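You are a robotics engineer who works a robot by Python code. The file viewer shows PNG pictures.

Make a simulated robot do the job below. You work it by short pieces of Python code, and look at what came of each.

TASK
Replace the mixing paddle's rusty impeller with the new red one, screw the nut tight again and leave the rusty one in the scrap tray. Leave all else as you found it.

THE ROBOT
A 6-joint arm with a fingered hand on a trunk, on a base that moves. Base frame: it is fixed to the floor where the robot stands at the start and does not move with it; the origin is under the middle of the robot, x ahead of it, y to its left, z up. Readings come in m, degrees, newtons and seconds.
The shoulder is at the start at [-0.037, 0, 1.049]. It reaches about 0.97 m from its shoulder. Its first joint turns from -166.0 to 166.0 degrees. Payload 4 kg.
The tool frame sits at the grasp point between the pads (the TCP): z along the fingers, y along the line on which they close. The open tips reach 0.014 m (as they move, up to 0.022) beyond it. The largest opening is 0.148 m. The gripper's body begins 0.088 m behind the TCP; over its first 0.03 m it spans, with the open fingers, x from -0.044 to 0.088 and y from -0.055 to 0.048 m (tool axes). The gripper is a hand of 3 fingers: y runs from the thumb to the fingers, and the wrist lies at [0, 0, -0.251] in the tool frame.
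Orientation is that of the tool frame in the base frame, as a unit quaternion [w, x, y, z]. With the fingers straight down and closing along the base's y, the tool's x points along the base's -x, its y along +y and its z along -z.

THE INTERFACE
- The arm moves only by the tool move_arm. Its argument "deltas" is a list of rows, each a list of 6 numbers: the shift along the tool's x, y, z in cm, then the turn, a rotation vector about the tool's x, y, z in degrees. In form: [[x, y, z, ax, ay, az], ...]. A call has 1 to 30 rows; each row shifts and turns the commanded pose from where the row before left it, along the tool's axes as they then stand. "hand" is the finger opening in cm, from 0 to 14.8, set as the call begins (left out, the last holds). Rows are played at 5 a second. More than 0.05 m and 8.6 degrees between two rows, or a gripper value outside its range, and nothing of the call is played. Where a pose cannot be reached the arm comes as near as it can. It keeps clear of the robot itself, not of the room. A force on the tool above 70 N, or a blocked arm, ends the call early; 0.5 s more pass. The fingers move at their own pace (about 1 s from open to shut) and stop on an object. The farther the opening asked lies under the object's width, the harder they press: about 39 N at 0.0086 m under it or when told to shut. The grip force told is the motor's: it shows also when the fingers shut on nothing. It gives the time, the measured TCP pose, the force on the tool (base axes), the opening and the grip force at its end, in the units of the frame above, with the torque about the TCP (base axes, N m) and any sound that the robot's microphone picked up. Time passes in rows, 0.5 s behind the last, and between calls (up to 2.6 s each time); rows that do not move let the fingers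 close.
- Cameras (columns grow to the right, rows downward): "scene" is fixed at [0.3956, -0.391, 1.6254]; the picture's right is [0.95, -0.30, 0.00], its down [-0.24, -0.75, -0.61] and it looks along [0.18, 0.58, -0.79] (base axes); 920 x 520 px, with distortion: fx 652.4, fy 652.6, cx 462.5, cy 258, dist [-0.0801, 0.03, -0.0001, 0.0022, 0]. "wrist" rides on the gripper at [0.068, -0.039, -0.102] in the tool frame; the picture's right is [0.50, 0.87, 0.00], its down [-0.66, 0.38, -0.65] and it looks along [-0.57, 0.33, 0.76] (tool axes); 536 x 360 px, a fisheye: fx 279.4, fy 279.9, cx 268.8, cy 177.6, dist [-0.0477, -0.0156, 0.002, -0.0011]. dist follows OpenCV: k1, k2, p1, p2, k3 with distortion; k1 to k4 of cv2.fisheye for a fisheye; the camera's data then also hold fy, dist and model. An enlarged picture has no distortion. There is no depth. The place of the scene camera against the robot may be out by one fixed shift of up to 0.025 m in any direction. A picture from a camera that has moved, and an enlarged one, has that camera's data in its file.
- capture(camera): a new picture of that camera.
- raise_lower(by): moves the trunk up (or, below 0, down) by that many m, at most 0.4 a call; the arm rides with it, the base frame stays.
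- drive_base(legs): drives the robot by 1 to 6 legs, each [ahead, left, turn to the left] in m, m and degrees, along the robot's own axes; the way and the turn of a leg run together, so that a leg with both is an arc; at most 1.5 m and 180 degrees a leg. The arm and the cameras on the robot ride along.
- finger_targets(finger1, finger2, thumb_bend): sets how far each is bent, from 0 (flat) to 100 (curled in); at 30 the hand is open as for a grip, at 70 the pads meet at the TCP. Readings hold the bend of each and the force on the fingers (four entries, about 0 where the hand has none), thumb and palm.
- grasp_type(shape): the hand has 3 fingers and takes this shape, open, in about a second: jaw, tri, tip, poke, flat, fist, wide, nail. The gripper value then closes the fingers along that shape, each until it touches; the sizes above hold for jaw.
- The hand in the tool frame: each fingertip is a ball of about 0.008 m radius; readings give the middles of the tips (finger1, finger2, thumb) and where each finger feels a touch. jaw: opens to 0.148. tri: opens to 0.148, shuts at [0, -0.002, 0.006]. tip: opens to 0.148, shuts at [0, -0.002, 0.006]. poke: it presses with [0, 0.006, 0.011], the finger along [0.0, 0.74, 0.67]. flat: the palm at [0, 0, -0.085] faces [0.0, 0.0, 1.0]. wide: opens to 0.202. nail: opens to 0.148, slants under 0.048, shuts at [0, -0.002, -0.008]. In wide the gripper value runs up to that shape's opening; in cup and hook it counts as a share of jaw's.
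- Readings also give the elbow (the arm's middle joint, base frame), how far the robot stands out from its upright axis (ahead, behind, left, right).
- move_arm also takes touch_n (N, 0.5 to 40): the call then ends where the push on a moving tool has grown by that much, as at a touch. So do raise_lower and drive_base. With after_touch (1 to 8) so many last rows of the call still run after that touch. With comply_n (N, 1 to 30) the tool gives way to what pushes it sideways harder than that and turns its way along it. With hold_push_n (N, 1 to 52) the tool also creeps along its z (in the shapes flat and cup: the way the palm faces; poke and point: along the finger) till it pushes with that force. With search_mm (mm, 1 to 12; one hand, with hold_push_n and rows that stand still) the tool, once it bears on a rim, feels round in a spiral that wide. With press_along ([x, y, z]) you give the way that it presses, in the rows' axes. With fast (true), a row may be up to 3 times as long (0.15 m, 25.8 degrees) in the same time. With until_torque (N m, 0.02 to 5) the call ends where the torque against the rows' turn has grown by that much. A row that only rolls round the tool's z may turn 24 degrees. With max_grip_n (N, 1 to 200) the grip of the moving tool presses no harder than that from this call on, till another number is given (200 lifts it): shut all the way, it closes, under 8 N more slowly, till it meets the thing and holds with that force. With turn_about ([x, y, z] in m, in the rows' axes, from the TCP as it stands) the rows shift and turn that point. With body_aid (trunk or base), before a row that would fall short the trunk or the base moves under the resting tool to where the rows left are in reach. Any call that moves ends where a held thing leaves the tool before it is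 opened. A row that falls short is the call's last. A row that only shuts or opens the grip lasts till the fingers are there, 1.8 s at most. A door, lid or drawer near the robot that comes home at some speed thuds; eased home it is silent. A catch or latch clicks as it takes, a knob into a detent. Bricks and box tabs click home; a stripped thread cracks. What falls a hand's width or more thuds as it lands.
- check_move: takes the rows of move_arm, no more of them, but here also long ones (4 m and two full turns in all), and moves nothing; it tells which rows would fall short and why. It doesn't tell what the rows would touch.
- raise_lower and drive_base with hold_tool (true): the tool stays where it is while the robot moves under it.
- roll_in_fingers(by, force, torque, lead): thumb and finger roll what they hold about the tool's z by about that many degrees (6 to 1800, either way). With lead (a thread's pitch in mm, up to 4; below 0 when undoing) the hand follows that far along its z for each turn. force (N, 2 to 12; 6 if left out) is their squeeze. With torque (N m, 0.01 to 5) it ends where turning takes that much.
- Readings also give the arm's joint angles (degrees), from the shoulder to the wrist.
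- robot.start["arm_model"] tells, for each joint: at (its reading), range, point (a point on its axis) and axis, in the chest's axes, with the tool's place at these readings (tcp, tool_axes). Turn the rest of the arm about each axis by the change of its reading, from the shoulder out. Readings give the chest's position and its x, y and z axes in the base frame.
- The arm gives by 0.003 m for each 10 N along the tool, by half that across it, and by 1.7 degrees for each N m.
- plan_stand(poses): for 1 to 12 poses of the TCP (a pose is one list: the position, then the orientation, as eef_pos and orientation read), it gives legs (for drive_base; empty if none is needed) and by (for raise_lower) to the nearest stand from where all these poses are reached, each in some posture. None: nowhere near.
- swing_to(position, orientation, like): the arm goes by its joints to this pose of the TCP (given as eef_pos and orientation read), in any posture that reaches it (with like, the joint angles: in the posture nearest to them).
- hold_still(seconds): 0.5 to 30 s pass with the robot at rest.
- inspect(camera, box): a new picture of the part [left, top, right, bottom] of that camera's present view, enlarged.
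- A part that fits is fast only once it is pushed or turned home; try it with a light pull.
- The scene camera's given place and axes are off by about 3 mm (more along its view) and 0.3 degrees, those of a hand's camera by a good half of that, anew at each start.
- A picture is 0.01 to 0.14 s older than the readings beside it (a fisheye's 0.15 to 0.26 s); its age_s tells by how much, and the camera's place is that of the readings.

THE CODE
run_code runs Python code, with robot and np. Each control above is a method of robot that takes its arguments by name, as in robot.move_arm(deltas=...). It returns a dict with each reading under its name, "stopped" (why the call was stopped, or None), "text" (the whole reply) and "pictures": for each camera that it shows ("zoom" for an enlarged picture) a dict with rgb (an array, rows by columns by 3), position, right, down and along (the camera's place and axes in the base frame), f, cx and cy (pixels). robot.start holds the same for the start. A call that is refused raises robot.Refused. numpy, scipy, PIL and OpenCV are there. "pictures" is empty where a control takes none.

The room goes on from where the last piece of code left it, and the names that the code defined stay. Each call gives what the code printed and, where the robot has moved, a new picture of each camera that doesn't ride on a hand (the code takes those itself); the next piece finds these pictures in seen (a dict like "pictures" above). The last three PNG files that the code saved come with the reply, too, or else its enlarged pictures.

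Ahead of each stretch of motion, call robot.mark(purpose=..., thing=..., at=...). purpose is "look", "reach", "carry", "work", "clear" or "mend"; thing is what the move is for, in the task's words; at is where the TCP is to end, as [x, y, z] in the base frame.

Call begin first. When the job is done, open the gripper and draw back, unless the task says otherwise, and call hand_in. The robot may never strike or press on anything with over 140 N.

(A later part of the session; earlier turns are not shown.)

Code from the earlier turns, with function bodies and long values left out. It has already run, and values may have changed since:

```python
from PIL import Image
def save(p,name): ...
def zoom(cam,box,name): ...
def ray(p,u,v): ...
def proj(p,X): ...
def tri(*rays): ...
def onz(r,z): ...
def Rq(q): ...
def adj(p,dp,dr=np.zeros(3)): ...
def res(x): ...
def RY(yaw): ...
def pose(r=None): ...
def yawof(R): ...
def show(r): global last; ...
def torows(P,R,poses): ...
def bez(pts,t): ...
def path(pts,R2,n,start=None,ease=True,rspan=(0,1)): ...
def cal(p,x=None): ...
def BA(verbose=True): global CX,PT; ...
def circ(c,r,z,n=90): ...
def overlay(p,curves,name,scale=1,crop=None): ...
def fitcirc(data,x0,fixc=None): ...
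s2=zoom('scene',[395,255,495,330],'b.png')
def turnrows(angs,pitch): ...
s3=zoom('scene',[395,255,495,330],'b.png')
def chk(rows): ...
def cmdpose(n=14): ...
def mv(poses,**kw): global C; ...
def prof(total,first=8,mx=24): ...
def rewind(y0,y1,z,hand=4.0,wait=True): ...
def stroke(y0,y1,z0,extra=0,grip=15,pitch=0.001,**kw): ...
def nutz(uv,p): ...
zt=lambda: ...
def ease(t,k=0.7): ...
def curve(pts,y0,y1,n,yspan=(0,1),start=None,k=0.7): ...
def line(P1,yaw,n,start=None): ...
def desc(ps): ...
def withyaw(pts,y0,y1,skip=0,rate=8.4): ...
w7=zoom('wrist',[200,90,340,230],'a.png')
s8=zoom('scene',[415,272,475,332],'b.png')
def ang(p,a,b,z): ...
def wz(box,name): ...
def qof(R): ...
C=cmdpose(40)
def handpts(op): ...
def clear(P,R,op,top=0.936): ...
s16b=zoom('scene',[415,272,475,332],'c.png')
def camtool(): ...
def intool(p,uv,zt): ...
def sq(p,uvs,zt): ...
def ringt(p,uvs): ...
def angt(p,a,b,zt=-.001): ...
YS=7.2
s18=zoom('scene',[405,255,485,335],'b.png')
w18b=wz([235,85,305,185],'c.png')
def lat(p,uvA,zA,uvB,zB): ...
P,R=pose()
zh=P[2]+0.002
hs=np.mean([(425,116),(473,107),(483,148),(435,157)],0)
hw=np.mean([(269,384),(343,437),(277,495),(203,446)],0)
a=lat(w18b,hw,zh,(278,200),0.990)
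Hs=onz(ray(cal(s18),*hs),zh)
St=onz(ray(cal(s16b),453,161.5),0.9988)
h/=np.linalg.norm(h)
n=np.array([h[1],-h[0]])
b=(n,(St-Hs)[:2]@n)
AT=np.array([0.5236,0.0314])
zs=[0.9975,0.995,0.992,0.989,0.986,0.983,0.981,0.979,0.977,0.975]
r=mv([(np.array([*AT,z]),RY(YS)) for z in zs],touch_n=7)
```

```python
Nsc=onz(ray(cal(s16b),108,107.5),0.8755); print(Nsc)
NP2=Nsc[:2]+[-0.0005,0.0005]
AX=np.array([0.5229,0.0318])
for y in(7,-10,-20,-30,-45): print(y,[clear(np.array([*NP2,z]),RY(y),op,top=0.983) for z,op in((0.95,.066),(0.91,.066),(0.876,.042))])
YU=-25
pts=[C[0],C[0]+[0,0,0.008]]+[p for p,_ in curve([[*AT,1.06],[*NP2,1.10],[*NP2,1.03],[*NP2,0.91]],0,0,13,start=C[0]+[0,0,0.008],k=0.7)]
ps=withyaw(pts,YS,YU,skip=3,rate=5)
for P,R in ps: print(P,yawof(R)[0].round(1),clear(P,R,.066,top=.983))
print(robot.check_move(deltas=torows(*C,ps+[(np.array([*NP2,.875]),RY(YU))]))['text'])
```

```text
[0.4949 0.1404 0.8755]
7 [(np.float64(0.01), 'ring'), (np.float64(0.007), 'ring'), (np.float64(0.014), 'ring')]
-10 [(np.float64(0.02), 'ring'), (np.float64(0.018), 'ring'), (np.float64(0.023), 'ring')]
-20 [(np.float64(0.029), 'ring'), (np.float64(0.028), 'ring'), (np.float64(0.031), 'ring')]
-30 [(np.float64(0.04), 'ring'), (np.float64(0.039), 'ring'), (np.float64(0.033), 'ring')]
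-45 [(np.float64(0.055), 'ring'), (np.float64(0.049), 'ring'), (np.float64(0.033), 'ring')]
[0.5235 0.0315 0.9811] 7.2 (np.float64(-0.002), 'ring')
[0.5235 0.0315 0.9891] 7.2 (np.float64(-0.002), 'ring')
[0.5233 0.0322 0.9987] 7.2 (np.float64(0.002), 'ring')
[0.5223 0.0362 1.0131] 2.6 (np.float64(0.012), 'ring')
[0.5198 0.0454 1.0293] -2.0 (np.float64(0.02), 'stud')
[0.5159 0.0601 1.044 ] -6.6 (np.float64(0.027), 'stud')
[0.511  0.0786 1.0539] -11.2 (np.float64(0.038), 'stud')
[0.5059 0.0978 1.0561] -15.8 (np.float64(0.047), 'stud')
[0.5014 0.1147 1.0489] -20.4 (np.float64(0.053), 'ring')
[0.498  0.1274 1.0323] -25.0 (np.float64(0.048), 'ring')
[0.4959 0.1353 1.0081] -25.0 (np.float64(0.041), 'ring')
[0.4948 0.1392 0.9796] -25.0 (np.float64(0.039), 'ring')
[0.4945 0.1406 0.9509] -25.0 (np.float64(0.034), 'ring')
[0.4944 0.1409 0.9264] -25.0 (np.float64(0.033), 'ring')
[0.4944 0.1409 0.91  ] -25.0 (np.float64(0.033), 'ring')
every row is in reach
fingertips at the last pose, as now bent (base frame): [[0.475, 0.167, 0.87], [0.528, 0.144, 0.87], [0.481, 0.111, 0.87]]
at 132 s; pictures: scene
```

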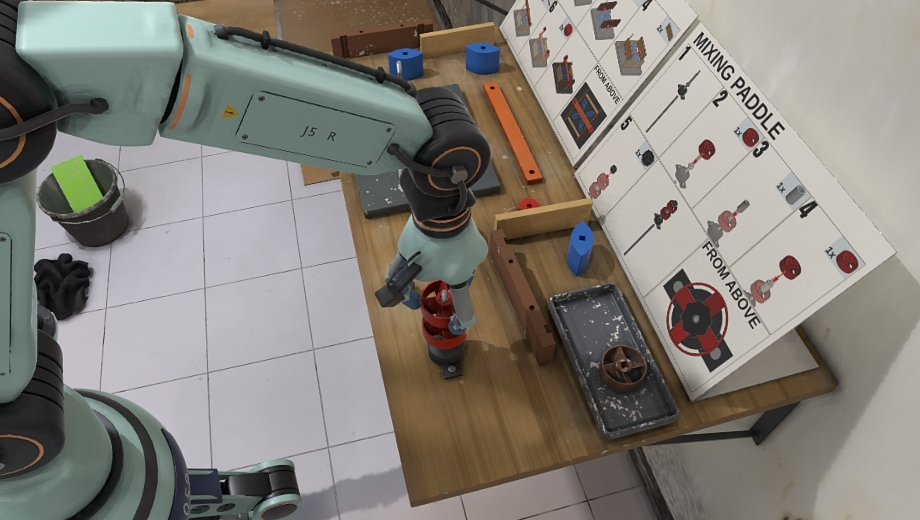

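```python
YU=-30
ps=withyaw(pts,YS,YU,skip=3,rate=5)
robot.mark(purpose='reach',thing='nut',at=[*NP2,0.8765])
r=mv(ps,hand=6.8)
w21=wz([200,60,340,200],'a.png'); s21=zoom('scene',[380,265,485,345],'b.png')
```

```text
t 135.3 stop None P [0.4948 0.1398 0.9106] ypr [-29.91   0.03  -0.11] F [0.2, -0.5, 0.3] M [-0.02, -0.02, 0.0] w 0.0691 gf 0.0 ff [0.0, 0.0, 0.1, 0.0, 0.0, 0.0] j [-18.8, 14.7, 0.0, 109.8, -4.7, 46.0, -38.3]
a.png 3.47 times; it has an f, cx and cy of its own {'position': array([0.4182, 0.1414, 1.0117]), 'right': array([-0.0005,  1.    , -0.0017]), 'down': array([0.7566, 0.0014, 0.6539]), 'along': array([ 0.6539, -0.0009, -0.7566]), 'f': 968.4, 'cx': 262.8, 'cy': 452.9, 'age_s': 0.197}
b.png 6.45 times; it has an f, cx and cy of its own {'position': array([ 0.3956, -0.391 ,  1.6254]), 'right': array([ 0.9545, -0.2982,  0.    ]), 'down': array([-0.2358, -0.7549, -0.612 ]), 'along': array([ 0.1825,  0.5842, -0.7908]), 'f': 4206.6, 'cx': 654.5, 'cy': -45.5, 'age_s': 0.046}
at 135 s; pictures: scene, a.png, b.png
```

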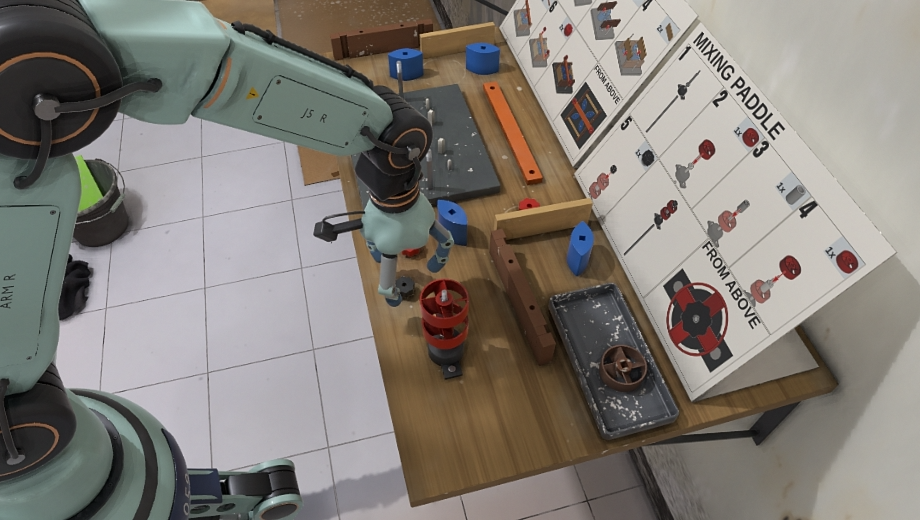

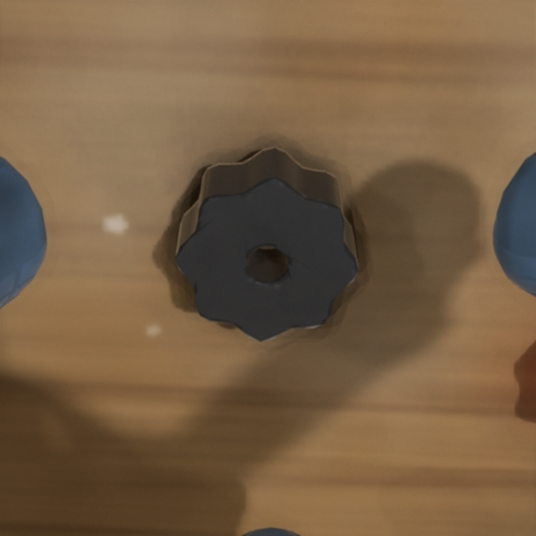

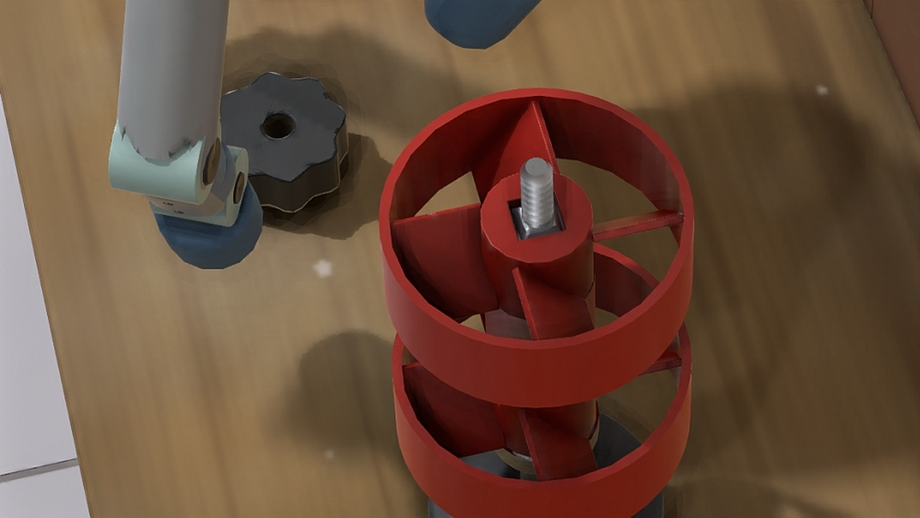

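```python
Nw=onz(ray(cal(w21),267.5,264),0.8755); print(Nw, onz(ray(cal(s21),538,219),0.9823), onz(ray(cal(s8),454,226),0.9823))
NP3=(Nw[:2]+NP2)/2
r=mv([(np.array([*NP3,z]),RY(YU)) for z in(0.906,0.897,0.888,0.880,0.8768)],hand=4.2)
r=mv([C]*3,hand=0,max_grip_n=15); print(r['text'])
w22=wz([200,90,340,230],'a.png'); s22=zoom('scene',[370,255,450,315],'b.png')
```

```text
[0.4938 0.1413 0.8755] [0.5235 0.0307 0.9823] [0.5237 0.0318 0.9823]
t 136.6 stop None P [0.4953 0.142  0.8772] ypr [-29.91   0.03  -0.11] F [-0.3, -0.1, 0.0] M [0.02, 0.0, 0.0] w 0.0415 gf 0.0 ff [0.1, 0.0, 0.0, 0.1, 0.1, 0.0] j [-18.7, 18.1, 0.0, 111.1, -5.1, 41.2, -37.9]
t 138.2 stop None P [0.4953 0.1421 0.8775] ypr [-29.91   0.03  -0.11] F [0.7, 0.6, 0.6] M [-0.01, -0.01, 0.01] w 0.0257 gf 15.0 ff [11.9, 12.2, 0.1, 0.1, 13.6, 0.1] j [-18.7, 18.0, 0.0, 111.1, -5.1, 41.2, -37.9]
time_s: 138.2
eef_pos: [0.4953, 0.1421, 0.8775]
orientation: [0.0, 0.258, 0.966, -0.001]
ft_force: [0.7, 0.6, 0.6]
mean force: [0.05, 0.13, 0.08]
moment: [-0.01, -0.01, 0.01]
width: 0.0257
grasp_force: 15.0
shape: tip
bend: [64.0, 64.0, 63.0]
finger forces: [11.9, 12.2, 0.1, 0.1, 13.6, 0.1]
fingertips: [[0.0167, 0.0092, 0.0047], [-0.0166, 0.0101, 0.0048], [0.0005, -0.019, 0.0051]]
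touch: [[0.0125, 0.007, 0.0049], [-0.0125, 0.0064, 0.0051], [0.0001, -0.0141, 0.0049]]
joint angles: [-18.7, 18.0, 0.0, 111.1, -5.1, 41.2, -37.9]
elbow: [0.2572, 0.0492, 1.3617]
joints allow a turn about the tool's z of: [210.0, -130.0]
trunk travel left (down, up): [-0.201, 0.116]
robot x, y, heading: [0.0906, -0.0007, -0.2]
stands out: [0.466, 0.308, 0.359, 0.26]
chest position: [0.0237, -0.0008, 1.0551]
chest axes: [[0.9839, -0.0004, -0.1785], [0.0004, 1.0, 0.0], [0.1785, -0.0001, 0.9839]]
a.png 3.59 times; it has an f, cx and cy of its own {'position': array([0.4188, 0.1411, 0.9787]), 'right': array([-0.0008,  1.    , -0.0023]), 'down': array([0.7567, 0.002 , 0.6538]), 'along': array([ 0.6538, -0.0013, -0.7567]), 'f': 1002.5, 'cx': 263.1, 'cy': 337.7, 'age_s': 0.186}
b.png 8.61 times; it has an f, cx and cy of its own {'position': array([ 0.3956, -0.391 ,  1.6254]), 'right': array([ 0.9545, -0.2982,  0.    ]), 'down': array([-0.2358, -0.7549, -0.612 ]), 'along': array([ 0.1825,  0.5842, -0.7908]), 'f': 5616.8, 'cx': 913.2, 'cy': 25.8, 'age_s': 0.035}
at 138 s; pictures: scene, a.png, b.png
```

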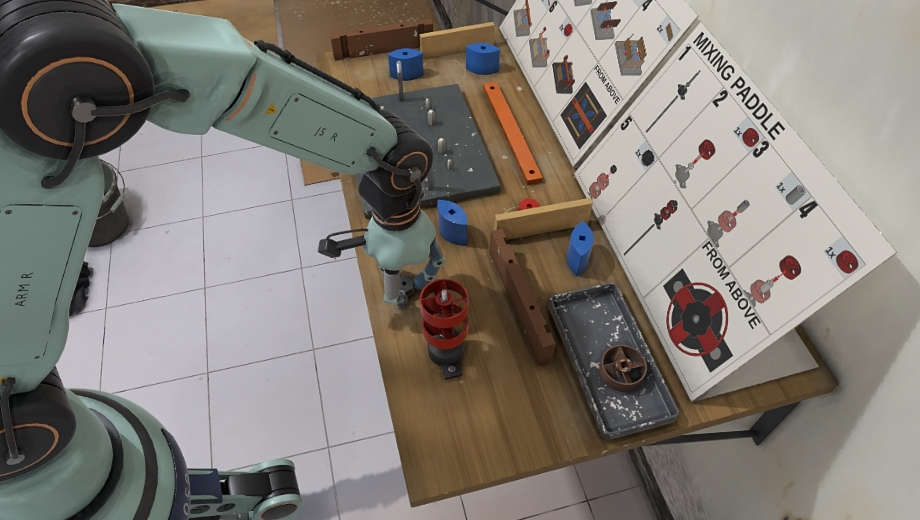

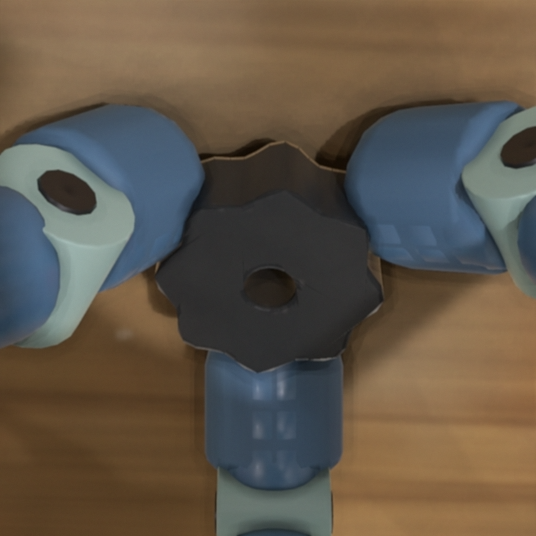

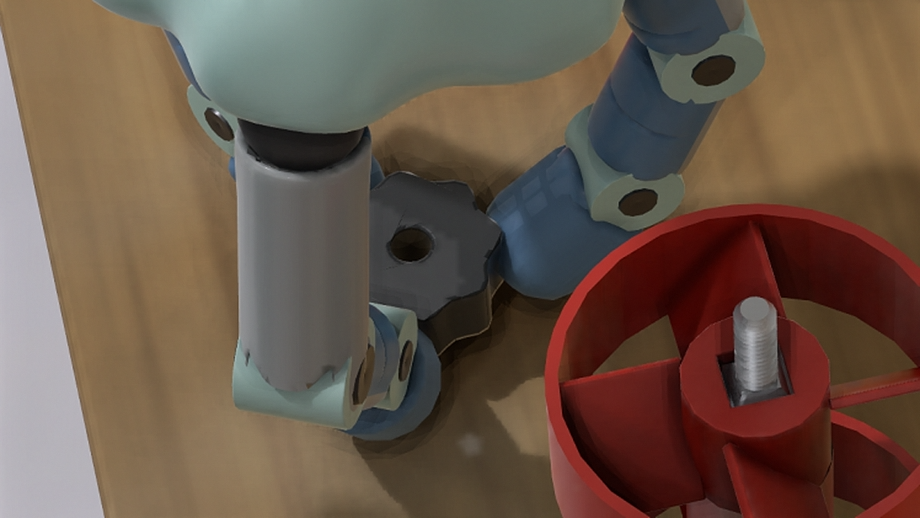

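```python
print(intool(w22,(269,289),0.0013), intool(w7,(278,279),0.0005))
pts=[C[0]+[0,0,0.005]]+[p for p,_ in curve([[*NP3,1.0],[*NP3,1.07],[*AX,1.07],[*AX,1.024]],0,0,16,start=C[0]+[0,0,0.005],k=0.6)]
ps=withyaw(pts,YU,80,skip=3)
for P,R in ps: print(P,yawof(R)[0].round(1),clear(P,R,.026,top=.983))
t=robot.check_move(deltas=torows(*C,ps))['text']; print(t)
assert t.startswith('every')
robot.mark(purpose='carry',thing='nut',at=[*AX,1.006])
r=mv(ps)
w23=wz([200,70,340,210],'a.png'); s23=zoom('scene',[405,255,485,335],'b.png')
```

```text
[-0.0003  0.0005  0.0013] [0.0023 0.0004 0.0005]
[0.4941 0.1411 0.8818] -30.0 (np.float64(0.036), 'ring')
[0.4941 0.1411 0.8965] -30.0 (np.float64(0.042), 'ring')
[0.4941 0.1409 0.9159] -30.0 (np.float64(0.042), 'ring')
[0.4943 0.1402 0.9383] -22.1 (np.float64(0.035), 'ring')
[0.4948 0.1384 0.962 ] -14.3 (np.float64(0.033), 'ring')
[0.4958 0.1347 0.9851] -6.4 (np.float64(0.038), 'ring')
[0.4975 0.1283 1.0063] 1.4 (np.float64(0.04), 'ring')
[0.4999 0.1191 1.0241] 9.3 (np.float64(0.041), 'ring')
[0.5031 0.107  1.0379] 17.1 (np.float64(0.043), 'ring')
[0.5068 0.0927 1.047 ] 25.0 (np.float64(0.043), 'stud')
[0.5108 0.0776 1.0515] 32.9 (np.float64(0.038), 'stud')
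[0.5147 0.063  1.0518] 40.7 (np.float64(0.034), 'stud')
[0.518  0.0505 1.0487] 48.6 (np.float64(0.03), 'stud')
[0.5204 0.0411 1.0431] 56.4 (np.float64(0.025), 'stud')
[0.522  0.0352 1.0363] 64.3 (np.float64(0.02), 'stud')
[0.5227 0.0324 1.0296] 72.1 (np.float64(0.015), 'stud')
[0.5229 0.0318 1.024 ] 80.0 (np.float64(0.011), 'stud')
every row is in reach
fingertips at the last pose, as now bent (base frame): [[0.511, 0.018, 1.018], [0.516, 0.05, 1.018], [0.542, 0.028, 1.018]]
t 142.0 stop None P [0.5242 0.0316 1.023 ] ypr [80.02  0.26 -0.22] F [-0.3, 0.1, 0.0] M [-0.01, -0.05, 0.01] w 0.0257 gf 15.4 ff [12.2, 12.5, 0.1, 0.1, 15.4, 0.0] j [-4.4, 7.0, 0.0, 99.5, -1.1, 63.5, -165.3]
a.png 3.51 times; it has an f, cx and cy of its own {'position': array([ 0.553 , -0.0409,  1.1254]), 'right': array([-0.9395, -0.3425,  0.0035]), 'down': array([-0.2572,  0.712 ,  0.6534]), 'along': array([-0.2262,  0.6129, -0.7571]), 'f': 981.6, 'cx': 262.9, 'cy': 415.2, 'age_s': 0.204}
b.png 6.45 times; it has an f, cx and cy of its own {'position': array([ 0.3956, -0.391 ,  1.6254]), 'right': array([ 0.9545, -0.2982,  0.    ]), 'down': array([-0.2358, -0.7549, -0.612 ]), 'along': array([ 0.1825,  0.5842, -0.7908]), 'f': 4211.1, 'cx': 573.4, 'cy': 19.3, 'age_s': 0.02}
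at 142 s; pictures: scene, a.png, b.png
```

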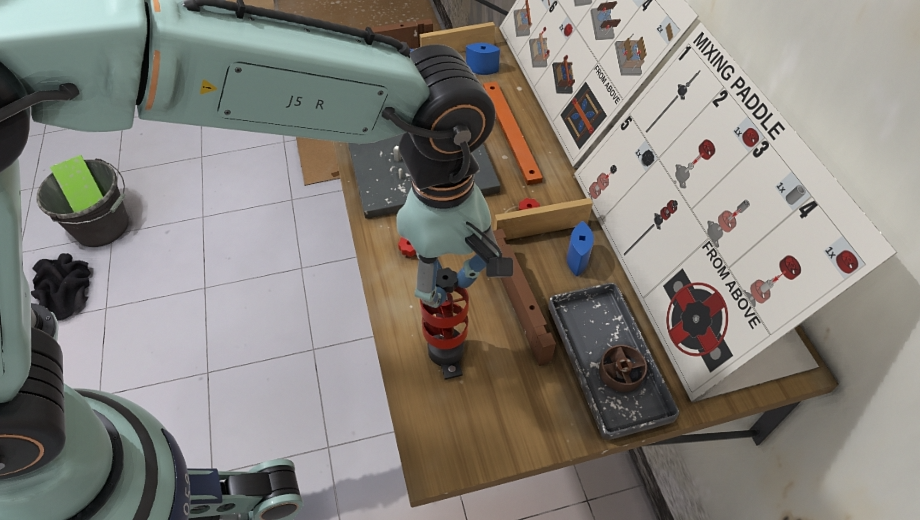

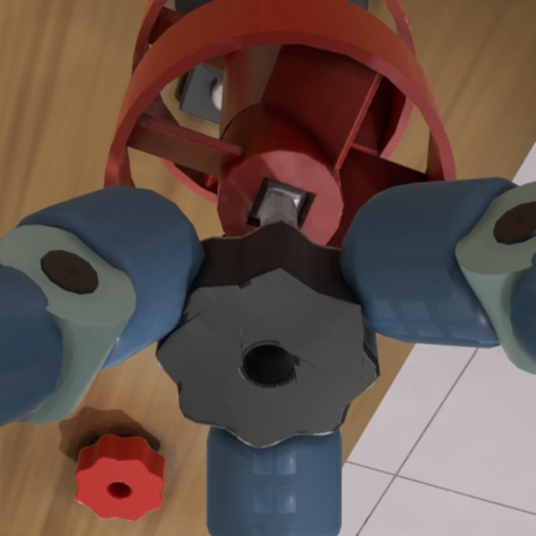

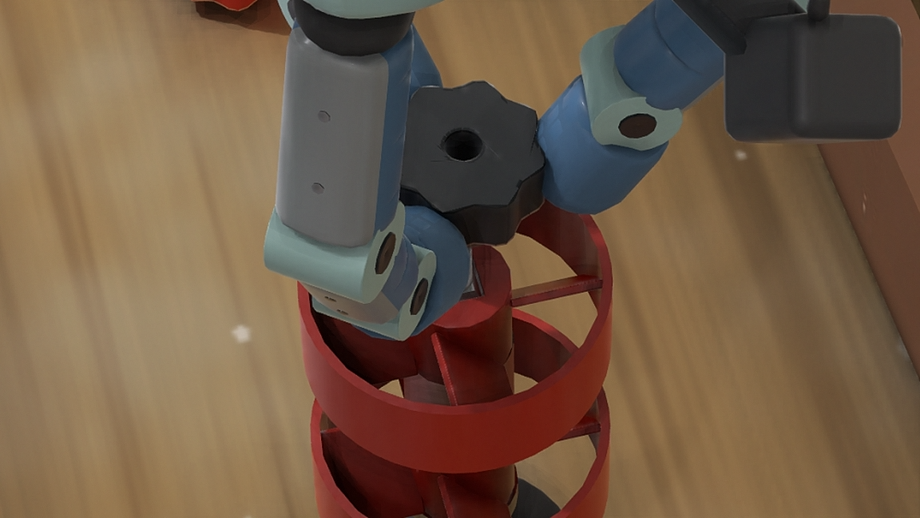

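```python
P,R=pose(); zn=P[2]-0.0013
a=lat(w23,(268,365),zn,(282,205),0.9823); print(a)
Hs=onz(ray(cal(s23),461.5,145),zn); print('scene nut',Hs,'stud',St, Hs-St)
b=(n,(St-Hs)[:2]@n); print(b)
print('wrist full',a[3]-a[2])
```

```text
(array([0.935 , 0.3546]), np.float64(-0.002616380245261576), array([0.5257, 0.0328, 1.0217]), array([0.5242, 0.0294, 0.9823]))
scene nut [0.5259 0.0332 1.0217] stud [0.5237 0.0312 0.9988] [0.0022 0.002  0.0229]
(array([ 0.9661, -0.2583]), np.float64(-0.0015964208547452653))
wrist full [-0.0015 -0.0034 -0.0394]
at 142 s; pictures: none, as the robot has not moved
```

```python
AN=AX+[-0.0018,-0.0016]
zs=[1.0235,1.022,1.020,1.018,1.015,1.012,1.009,1.007,1.005,1.003,1.001]
r=mv([(np.array([*AN,z]),RY(80)) for z in zs],touch_n=4); print(r['text'])
w24=wz([200,70,340,210],'a.png'); s24=zoom('scene',[395,255,495,330],'b.png')
```

```text
t 143.8 stop stopped in row 7: the force on the tool changed by as much as was asked; the commanded pose now lies on the row's line, as far along as the tool got P [0.5234 0.0288 1.0163] ypr [79.93  0.1  -0.24] F [-0.6, -0.3, 1.7] M [-0.02, -0.01, 0.03] w 0.026 gf 15.1 ff [11.9, 12.8, 0.1, 0.0, 15.9, 0.0] j [-4.1, 7.0, 0.0, 100.8, -1.0, 62.1, -165.4]
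cmd [0.5215 0.0301 1.0157] [80.11  0.07 -0.07] 10 rms 0.93
time_s: 143.8
eef_pos: [0.5234, 0.0288, 1.0163]
orientation: [-0.002, -0.642, 0.766, -0.001]
ft_force: [-0.6, -0.3, 1.7]
moment: [-0.02, -0.01, 0.03]
width: 0.026
grasp_force: 15.1
shape: tip
bend: [64.0, 65.0, 63.0]
finger forces: [11.9, 12.8, 0.1, 0.0, 15.9, 0.0]
fingertips: [[0.0171, 0.0094, 0.0047], [-0.0162, 0.0095, 0.0053], [0.0005, -0.019, 0.0051]]
touch: [[0.0134, 0.006, 0.0054], [-0.0129, 0.0059, 0.0045], [0.0003, -0.0148, 0.005]]
joint angles: [-4.1, 7.0, 0.0, 100.8, -1.0, 62.1, -165.4]
elbow: [0.2015, 0.0061, 1.395]
joints allow a turn about the tool's z of: [330.0, 0.0]
trunk travel left (down, up): [-0.201, 0.116]
robot x, y, heading: [0.0906, -0.0007, -0.2]
stands out: [0.496, 0.309, 0.359, 0.26]
chest position: [0.0236, -0.0008, 1.0551]
chest axes: [[0.984, -0.0004, -0.1784], [0.0004, 1.0, 0.0], [0.1784, -0.0001, 0.984]]
stopped in row 7: the force on the tool changed by as much as was asked; the commanded pose now lies on the row's line, as far along as the tool got
a.png 3.51 times; it has an f, cx and cy of its own {'position': array([ 0.5498, -0.0444,  1.119 ]), 'right': array([-0.9405, -0.3398,  0.0035]), 'down': array([-0.2552,  0.7134,  0.6526]), 'along': array([-0.2243,  0.6129, -0.7576]), 'f': 981.6, 'cx': 262.9, 'cy': 415.2, 'age_s': 0.193}
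b.png 6.89 times; it has an f, cx and cy of its own {'position': array([ 0.3956, -0.391 ,  1.6254]), 'right': array([ 0.9545, -0.2982,  0.    ]), 'down': array([-0.2358, -0.7549, -0.612 ]), 'along': array([ 0.1825,  0.5842, -0.7908]), 'f': 4494.7, 'cx': 581.0, 'cy': 20.6, 'age_s': 0.042}
at 144 s; pictures: scene, a.png, b.png
```

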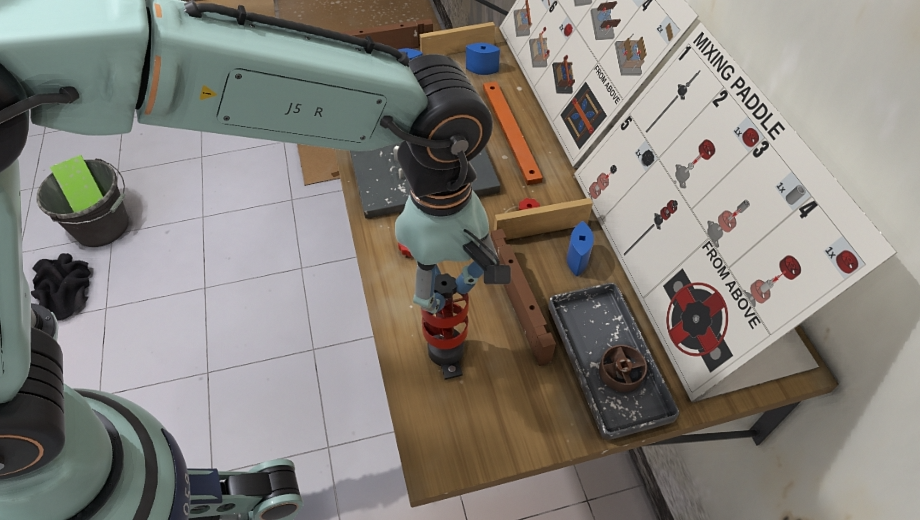

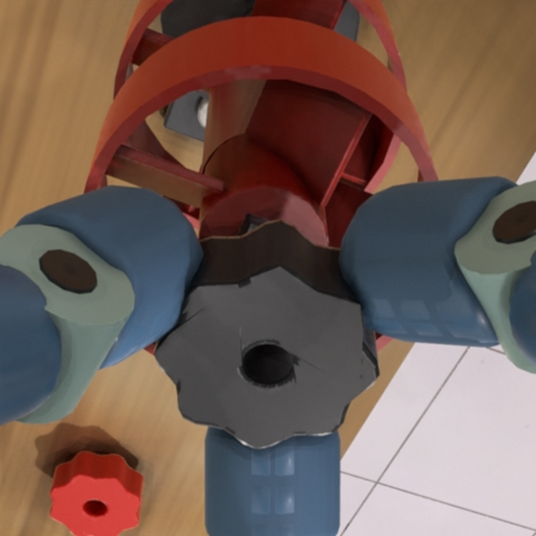

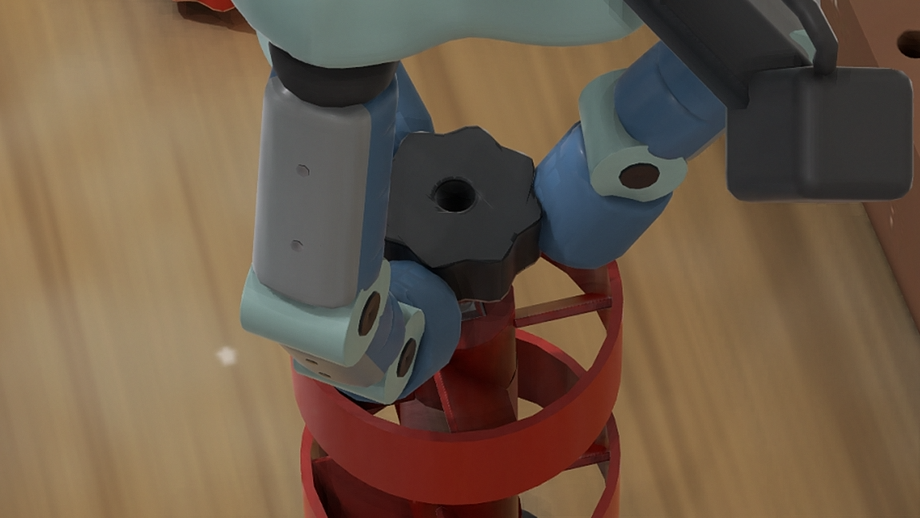

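```python
robot.mark(purpose='work',thing='nut',at=[*AX,1.002])
AN=np.array([0.522,0.031])
ys=80+prof(-330); P0_=C[0].copy()
ps=[C,C]+[(np.array([*(P0_[:2]+(AN-P0_[:2])*min(1,(i+1)/8)),P0_[2]]),RY(y)) for i,y in enumerate(ys)]
r=mv(ps,hold_push_n=5,until_torque=0.2); print(r['text']); C=cmdpose(30)
w25=wz([200,90,340,230],'a.png'); s25=zoom('scene',[395,255,495,330],'b.png')
```

```text
t 147.8 stop None P [0.5227 0.0296 1.0052] ypr [109.95   0.03   0.16] F [-1.0, 1.1, -0.3] M [-0.02, 0.02, 0.05] w 0.0275 gf 15.0 ff [11.1, 12.8, 0.0, 0.0, 16.2, 0.0] j [-4.0, 7.6, 0.0, 101.7, -0.5, 60.6, 164.2]
time_s: 147.8
eef_pos: [0.5227, 0.0296, 1.0052]
orientation: [-0.001, 0.819, -0.574, -0.001]
ft_force: [-1.0, 1.1, -0.3]
moment: [-0.02, 0.02, 0.05]
width: 0.0275
grasp_force: 15.0
shape: tip
bend: [65.0, 65.0, 63.0]
finger forces: [11.1, 12.8, 0.0, 0.0, 16.2, 0.0]
fingertips: [[0.0171, 0.0094, 0.0047], [-0.0168, 0.0086, 0.005], [0.0002, -0.0207, 0.0051]]
touch: [[0.0123, 0.0047, 0.005], [-0.0134, 0.0057, 0.0051], [0.0004, -0.0152, 0.0055]]
joint angles: [-4.0, 7.6, 0.0, 101.7, -0.5, 60.6, 164.2]
elbow: [0.203, 0.0045, 1.3943]
joints allow a turn about the tool's z of: [0.0, -330.0]
trunk travel left (down, up): [-0.201, 0.116]
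robot x, y, heading: [0.0906, -0.0007, -0.2]
stands out: [0.518, 0.309, 0.359, 0.26]
chest position: [0.0236, -0.0007, 1.0551]
chest axes: [[0.9839, -0.0004, -0.1785], [0.0004, 1.0, -0.0001], [0.1785, 0.0, 0.9839]]
cmd [0.522  0.0304 1.0064] [109.83  -0.14   0.1 ] 14 rms 0.79
a.png 3.59 times; it has an f, cx and cy of its own {'position': array([ 0.5826, -0.0201,  1.1075]), 'right': array([-0.6438, -0.7652, -0.0001]), 'down': array([-0.5767,  0.4852,  0.6574]), 'along': array([-0.503 ,  0.4232, -0.7536]), 'f': 1002.5, 'cx': 263.1, 'cy': 337.7, 'age_s': 0.177}
b.png 6.89 times; it has an f, cx and cy of its own {'position': array([ 0.3956, -0.391 ,  1.6254]), 'right': array([ 0.9545, -0.2982,  0.    ]), 'down': array([-0.2358, -0.7549, -0.612 ]), 'along': array([ 0.1825,  0.5842, -0.7908]), 'f': 4494.7, 'cx': 581.0, 'cy': 20.6, 'age_s': 0.026}
at 148 s; pictures: scene, a.png, b.png
```

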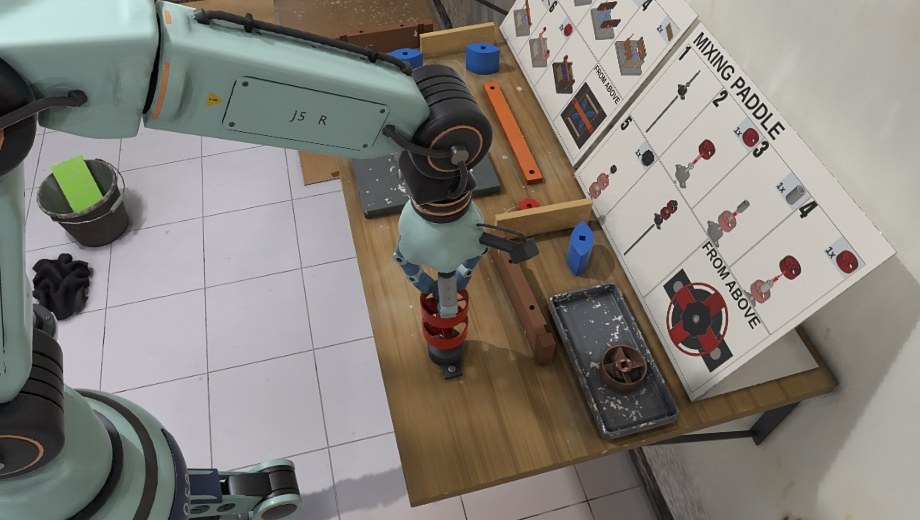

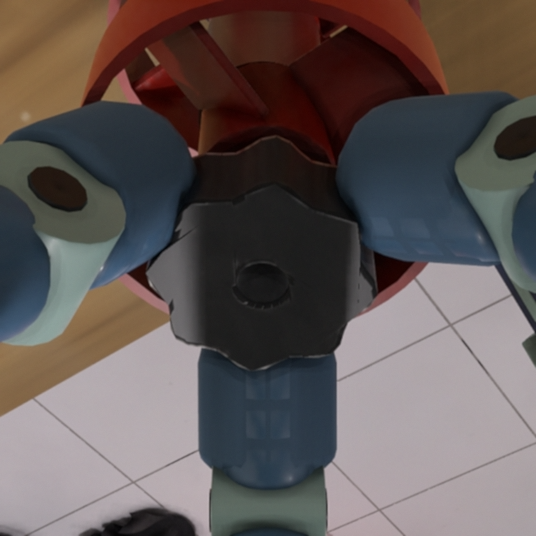

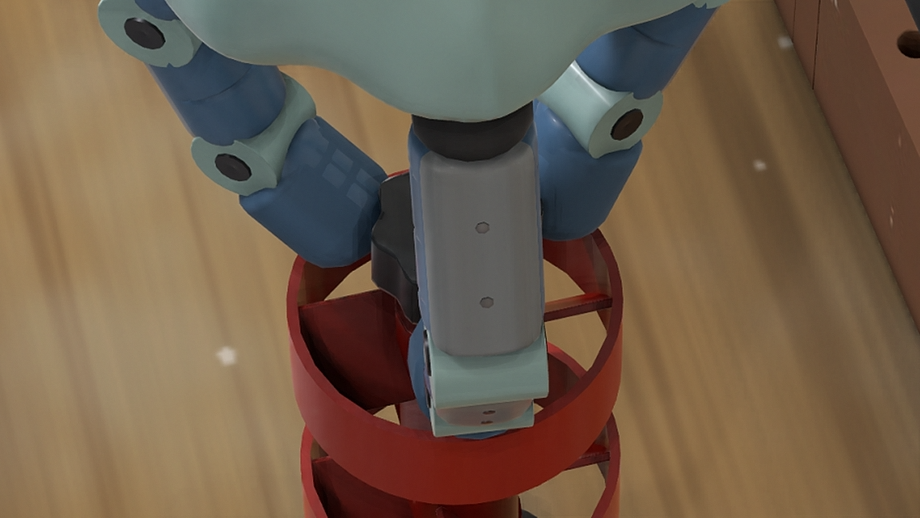

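```python
AX=np.array([0.5226,0.0313])
r=rewind(-250,80,1.0055)
s26=zoom('scene',[395,255,495,330],'a.png')
def tstroke(z0,y0=80,y1=-250,tq=0.2,push=0.0005,grip=20):
    ys=y0+prof(y1-y0); ps=[C]
    for i,y in enumerate(ys):
        ps.append((np.array([*AX,z0+0.001*(y-y0)/360-push*min(1,(i+1)/2)]),RY(y)))
    return mv(ps,hand=0,max_grip_n=grip,until_torque=tq)
r=tstroke(1.0055,push=0.001); print(r['text'])
w27=wz([200,90,340,230],'b.png')
```

```text
t 152.3 stop None P [0.5234 0.0312 1.006 ] ypr [80.35  0.26 -0.22] F [0.2, 0.9, 0.7] M [0.0, 0.01, -0.02] w 0.0396 gf 0.1 ff [0.0, 0.0, 0.0, 0.1, 0.1, 0.1] j [-4.3, 7.8, 0.0, 101.5, -1.1, 60.7, -165.6]
a.png 6.89 times; it has an f, cx and cy of its own {'position': array([ 0.3956, -0.391 ,  1.6254]), 'right': array([ 0.9545, -0.2982,  0.    ]), 'down': array([-0.2358, -0.7549, -0.612 ]), 'along': array([ 0.1825,  0.5842, -0.7908]), 'f': 4494.7, 'cx': 581.0, 'cy': 20.6, 'age_s': 0.042}
t 156.6 stop None P [0.5229 0.0307 1.0031] ypr [109.79  -0.03  -0.16] F [2.5, -3.1, 3.1] M [0.01, 0.03, 0.01] w 0.0253 gf 20.0 ff [19.2, 20.5, 0.0, 0.1, 18.2, 0.0] j [-4.2, 7.7, 0.0, 101.9, -1.0, 60.0, 164.9]
time_s: 156.6
eef_pos: [0.5229, 0.0307, 1.0031]
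orientation: [0.001, 0.818, -0.575, 0.001]
ft_force: [2.5, -3.1, 3.1]
moment: [0.01, 0.03, 0.01]
width: 0.0253
grasp_force: 20.0
shape: tip
bend: [64.0, 64.0, 63.0]
finger forces: [19.2, 20.5, 0.0, 0.1, 18.2, 0.0]
fingertips: [[0.0165, 0.0092, 0.0049], [-0.0163, 0.0093, 0.006], [0.0001, -0.0189, 0.0051]]
touch: [[0.0118, 0.0083, 0.0042], [-0.0117, 0.0067, 0.0063], [-0.0015, -0.0154, 0.0045]]
joint angles: [-4.2, 7.7, 0.0, 101.9, -1.0, 60.0, 164.9]
elbow: [0.2062, 0.0099, 1.3953]
joints allow a turn about the tool's z of: [0.0, -330.0]
trunk travel left (down, up): [-0.201, 0.116]
robot x, y, heading: [0.0906, -0.0007, -0.2]
stands out: [0.518, 0.308, 0.359, 0.26]
chest position: [0.0238, -0.0011, 1.0551]
chest axes: [[0.9839, -0.0004, -0.1786], [0.0005, 1.0, 0.0003], [0.1786, -0.0004, 0.9839]]
b.png 3.59 times; it has an f, cx and cy of its own {'position': array([ 0.5844, -0.0198,  1.1058]), 'right': array([-0.6469, -0.7625,  0.0006]), 'down': array([-0.5769,  0.4899,  0.6535]), 'along': array([-0.4987,  0.4225, -0.7569]), 'f': 1002.5, 'cx': 263.1, 'cy': 337.7, 'age_s': 0.193}
at 157 s; pictures: scene, a.png, b.png
```

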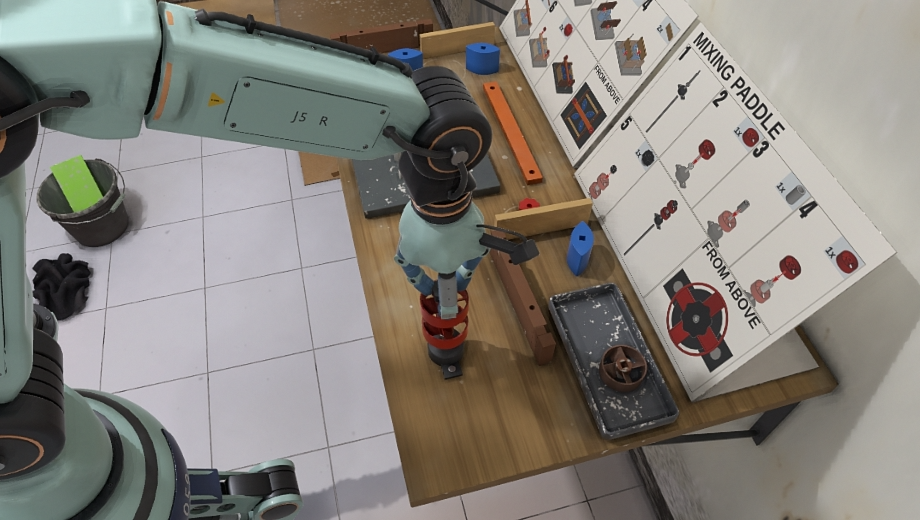

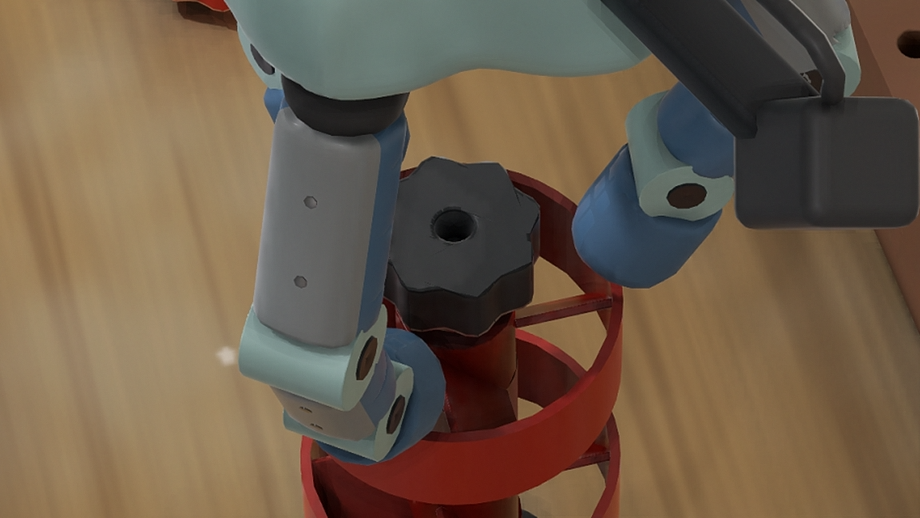

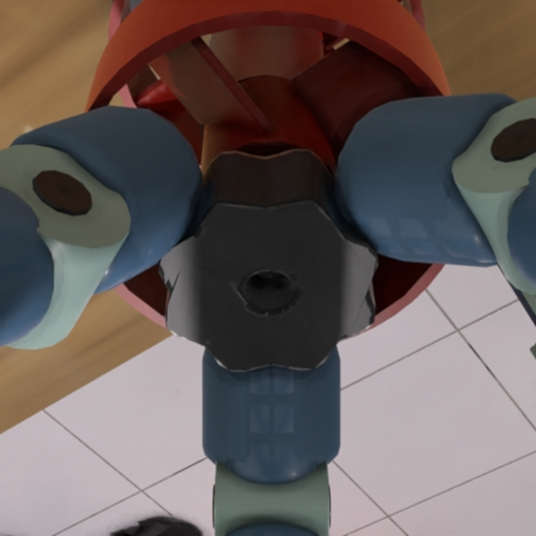

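```python
z0=1.0046; shots=[]
for k in range(2):
    r=rewind(-250,80,z0)
    shots.append(robot.inspect(camera='scene',box=[395,255,495,330])['pictures']['zoom'])
    r=tstroke(z0,push=0.0005); z0-=0.00092
    if r['stopped']: break
Image.fromarray(np.hstack([s['rgb'][130:370,340:580] for s in [s26]+shots+[s2]])).save('a.png')
w28=wz([200,90,340,230],'b.png')
```

```text
t 161.5 stop None P [0.5236 0.0313 1.0045] ypr [80.27  0.18 -0.15] F [0.1, 0.0, 0.8] M [0.0, 0.01, 0.02] w 0.0388 gf 0.0 ff [0.0, 0.0, 0.0, 0.1, 0.1, 0.1] j [-4.3, 7.9, 0.0, 101.6, -1.0, 60.4, -165.6]
t 165.8 stop None P [0.5232 0.0311 1.0024] ypr [110.04   0.12   0.23] F [1.3, 2.5, 1.2] M [0.06, -0.02, 0.01] w 0.0231 gf 17.5 ff [15.5, 15.0, 0.0, 0.0, 16.7, 0.0] j [-4.1, 8.0, 0.0, 101.8, -0.5, 60.2, 164.2]
t 170.2 stop None P [0.5226 0.0322 1.0035] ypr [80.18  0.16  0.01] F [-0.1, -0.6, -0.2] M [-0.01, -0.03, 0.0] w 0.0403 gf 0.1 ff [0.0, 0.0, 0.0, 0.0, 0.1, 0.0] j [-4.2, 7.9, 0.0, 101.7, -0.8, 60.2, -165.5]
t 174.8 stop None P [0.5238 0.0314 1.0021] ypr [110.04  -0.23   0.12] F [-0.3, 0.9, 0.3] M [-0.03, 0.01, 0.04] w 0.0253 gf 19.5 ff [17.4, 16.8, 0.0, 0.1, 21.7, 0.0] j [-4.2, 7.7, 0.0, 102.4, -0.7, 59.4, 164.5]
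b.png 3.59 times; it has an f, cx and cy of its own {'position': array([ 0.5822, -0.0195,  1.1037]), 'right': array([-0.6434, -0.7656, -0.0043]), 'down': array([-0.5822,  0.4855,  0.6522]), 'along': array([-0.4972,  0.4222, -0.758 ]), 'f': 1002.5, 'cx': 263.1, 'cy': 337.7, 'age_s': 0.19}
at 175 s; pictures: scene, a.png, b.png
```

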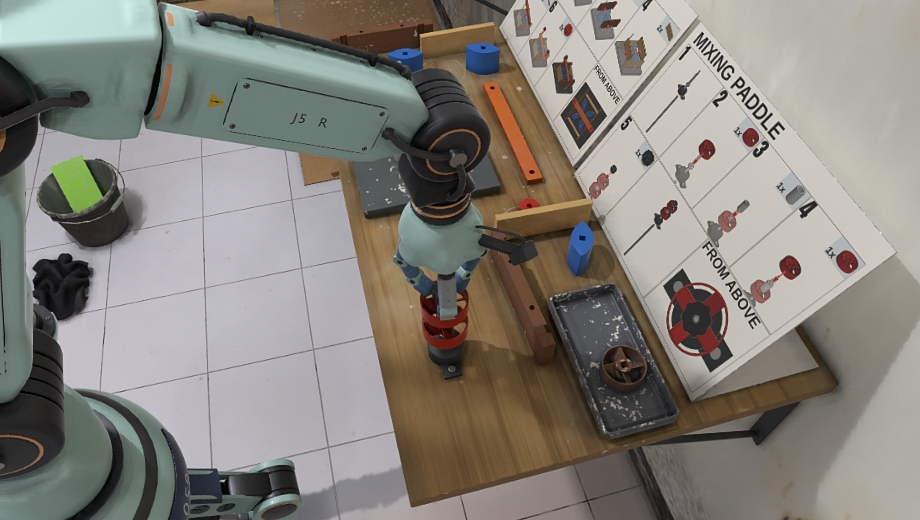

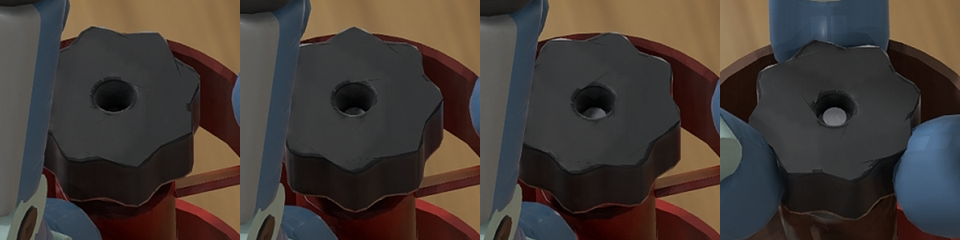

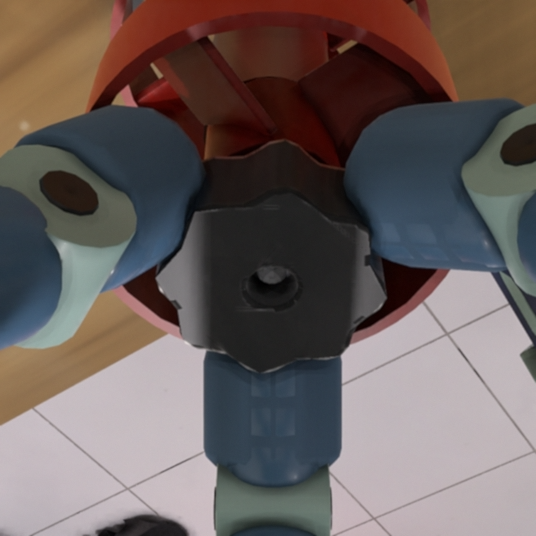

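```python
r=rewind(-250,80,z0)
s29=zoom('scene',[395,255,495,330],'b.png')
def big(s): 
    im=Image.fromarray(np.clip(s['rgb'][140:350,360:560].astype(float)*2.2,0,255).astype('uint8')); return np.array(im.resize((500,525),Image.BICUBIC))
Image.fromarray(np.hstack([big(s) for s in [s29,s2,s3]])).save('a.png')
```

```text
t 179.4 stop None P [0.5228 0.0306 1.002 ] ypr [79.86  0.25 -0.06] F [-0.4, 0.2, -0.2] M [0.01, -0.03, -0.01] w 0.0396 gf 0.1 ff [0.0, 0.1, 0.1, 0.1, 0.0, 0.0] j [-4.2, 8.0, 0.0, 102.0, -1.0, 60.0, -165.2]
b.png 6.89 times; it has an f, cx and cy of its own {'position': array([ 0.3956, -0.391 ,  1.6254]), 'right': array([ 0.9545, -0.2982,  0.    ]), 'down': array([-0.2358, -0.7549, -0.612 ]), 'along': array([ 0.1825,  0.5842, -0.7908]), 'f': 4494.7, 'cx': 581.0, 'cy': 20.6, 'age_s': 0.021}
at 179 s; pictures: scene, b.png, a.png
```

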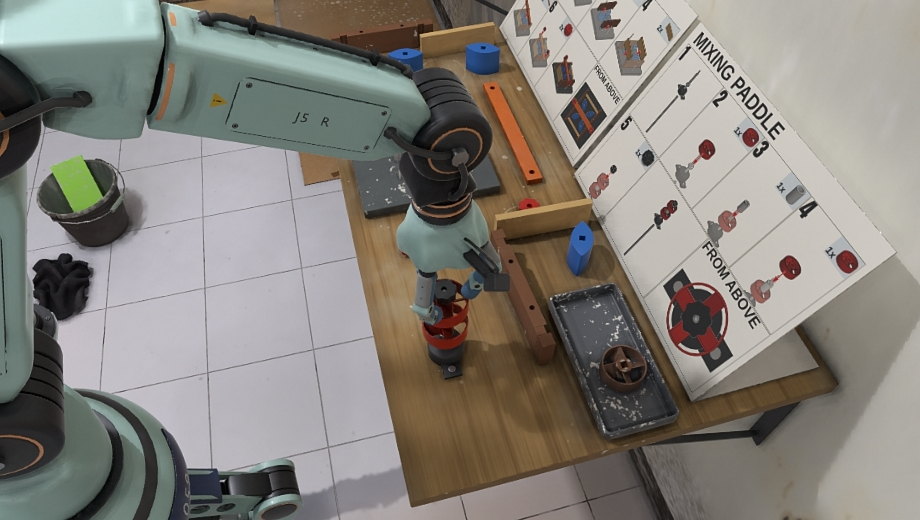

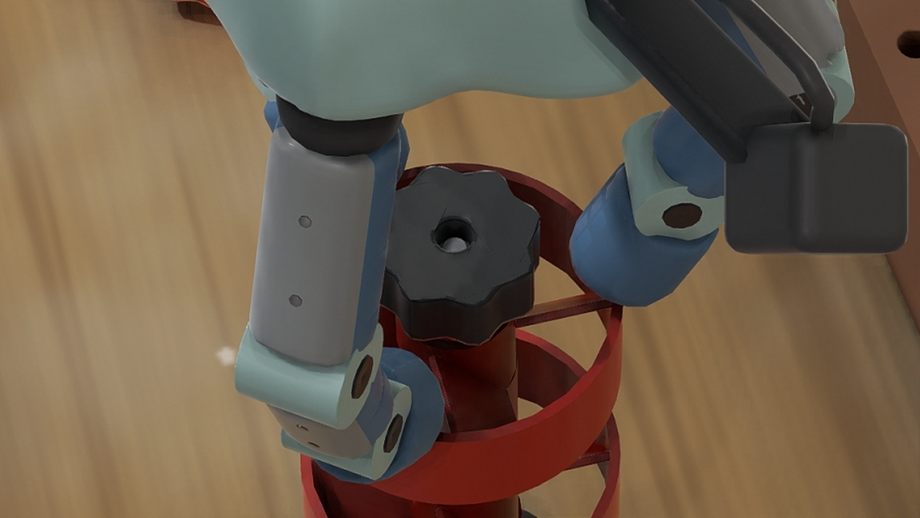

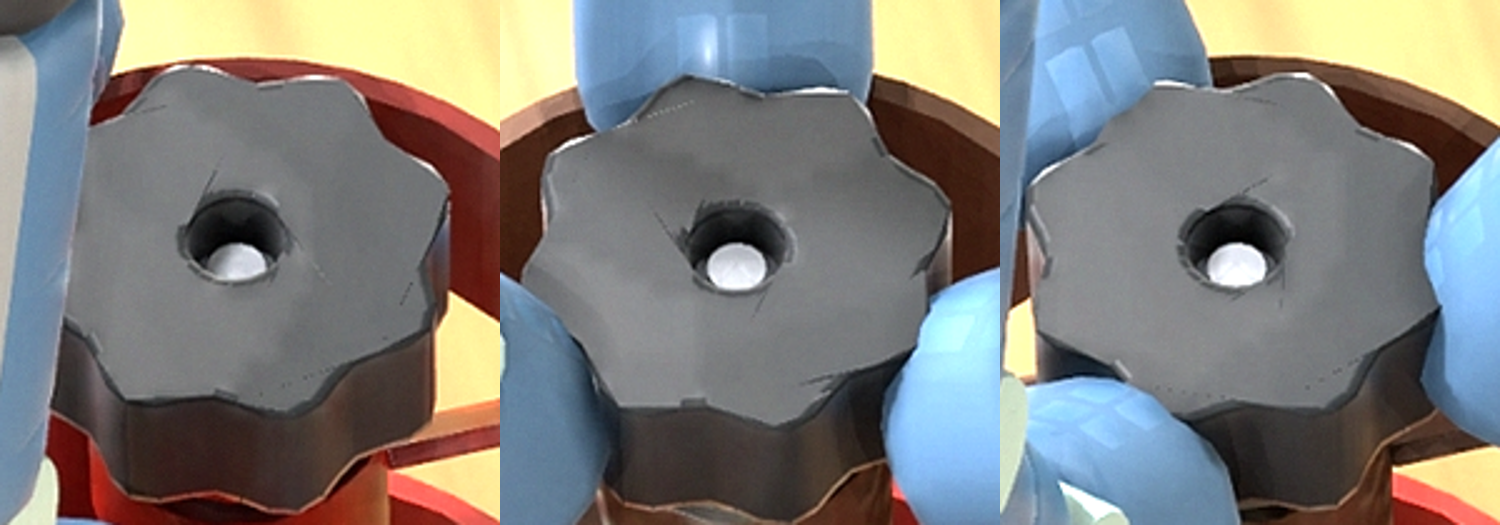

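```python
r=tstroke(z0,y0=80,y1=-220,push=0.0003,tq=0.15); z0-=0.00083
print(r['text'])
if not r['stopped']:
    r=rewind(-220,-70,z0)
s30=zoom('scene',[395,255,495,330],'b.png')
Image.fromarray(np.hstack([big(s) for s in [s30,s2]])).save('a.png')
```

```text
t 183.4 stop None P [0.5241 0.0313 0.9989] ypr [139.76  -0.15   0.07] F [5.4, -3.0, -0.2] M [-0.02, -0.03, 0.04] w 0.0246 gf 19.9 ff [19.1, 19.9, 0.1, 0.0, 19.2, 0.0] j [-4.1, 8.0, 0.0, 102.3, -0.8, 59.3, 134.7]
time_s: 183.4
eef_pos: [0.5241, 0.0313, 0.9989]
orientation: [-0.001, 0.939, -0.344, 0.001]
ft_force: [5.4, -3.0, -0.2]
moment: [-0.02, -0.03, 0.04]
width: 0.0246
grasp_force: 19.9
shape: tip
bend: [65.0, 64.0, 64.0]
finger forces: [19.1, 19.9, 0.1, 0.0, 19.2, 0.0]
fingertips: [[0.0161, 0.0097, 0.0048], [-0.0171, 0.0105, 0.0054], [0.0004, -0.0178, 0.005]]
touch: [[0.011, 0.008, 0.0048], [-0.0128, 0.0062, 0.0056], [-0.0009, -0.0133, 0.005]]
joint angles: [-4.1, 8.0, 0.0, 102.3, -0.8, 59.3, 134.7]
elbow: [0.2056, 0.0077, 1.3926]
joints allow a turn about the tool's z of: [30.0, -300.0]
trunk travel left (down, up): [-0.201, 0.116]
robot x, y, heading: [0.0906, -0.0007, -0.2]
stands out: [0.541, 0.308, 0.359, 0.26]
chest position: [0.0241, -0.001, 1.0551]
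chest axes: [[0.9839, -0.0004, -0.1789], [0.0005, 1.0, 0.0002], [0.1789, -0.0003, 0.9839]]
t 186.8 stop None P [0.5221 0.0309 0.9998] ypr [-69.64   0.13  -0.19] F [-0.4, -0.6, 0.1] M [0.0, 0.01, -0.01] w 0.0402 gf 0.1 ff [0.2, 0.0, 0.0, 0.0, 0.0, 0.1] j [-4.3, 8.0, 0.0, 102.3, -1.0, 59.6, -15.6]
b.png 6.89 times; it has an f, cx and cy of its own {'position': array([ 0.3956, -0.391 ,  1.6254]), 'right': array([ 0.9545, -0.2982,  0.    ]), 'down': array([-0.2358, -0.7549, -0.612 ]), 'along': array([ 0.1825,  0.5842, -0.7908]), 'f': 4494.7, 'cx': 581.0, 'cy': 20.6, 'age_s': 0.045}
at 187 s; pictures: scene, b.png, a.png
```

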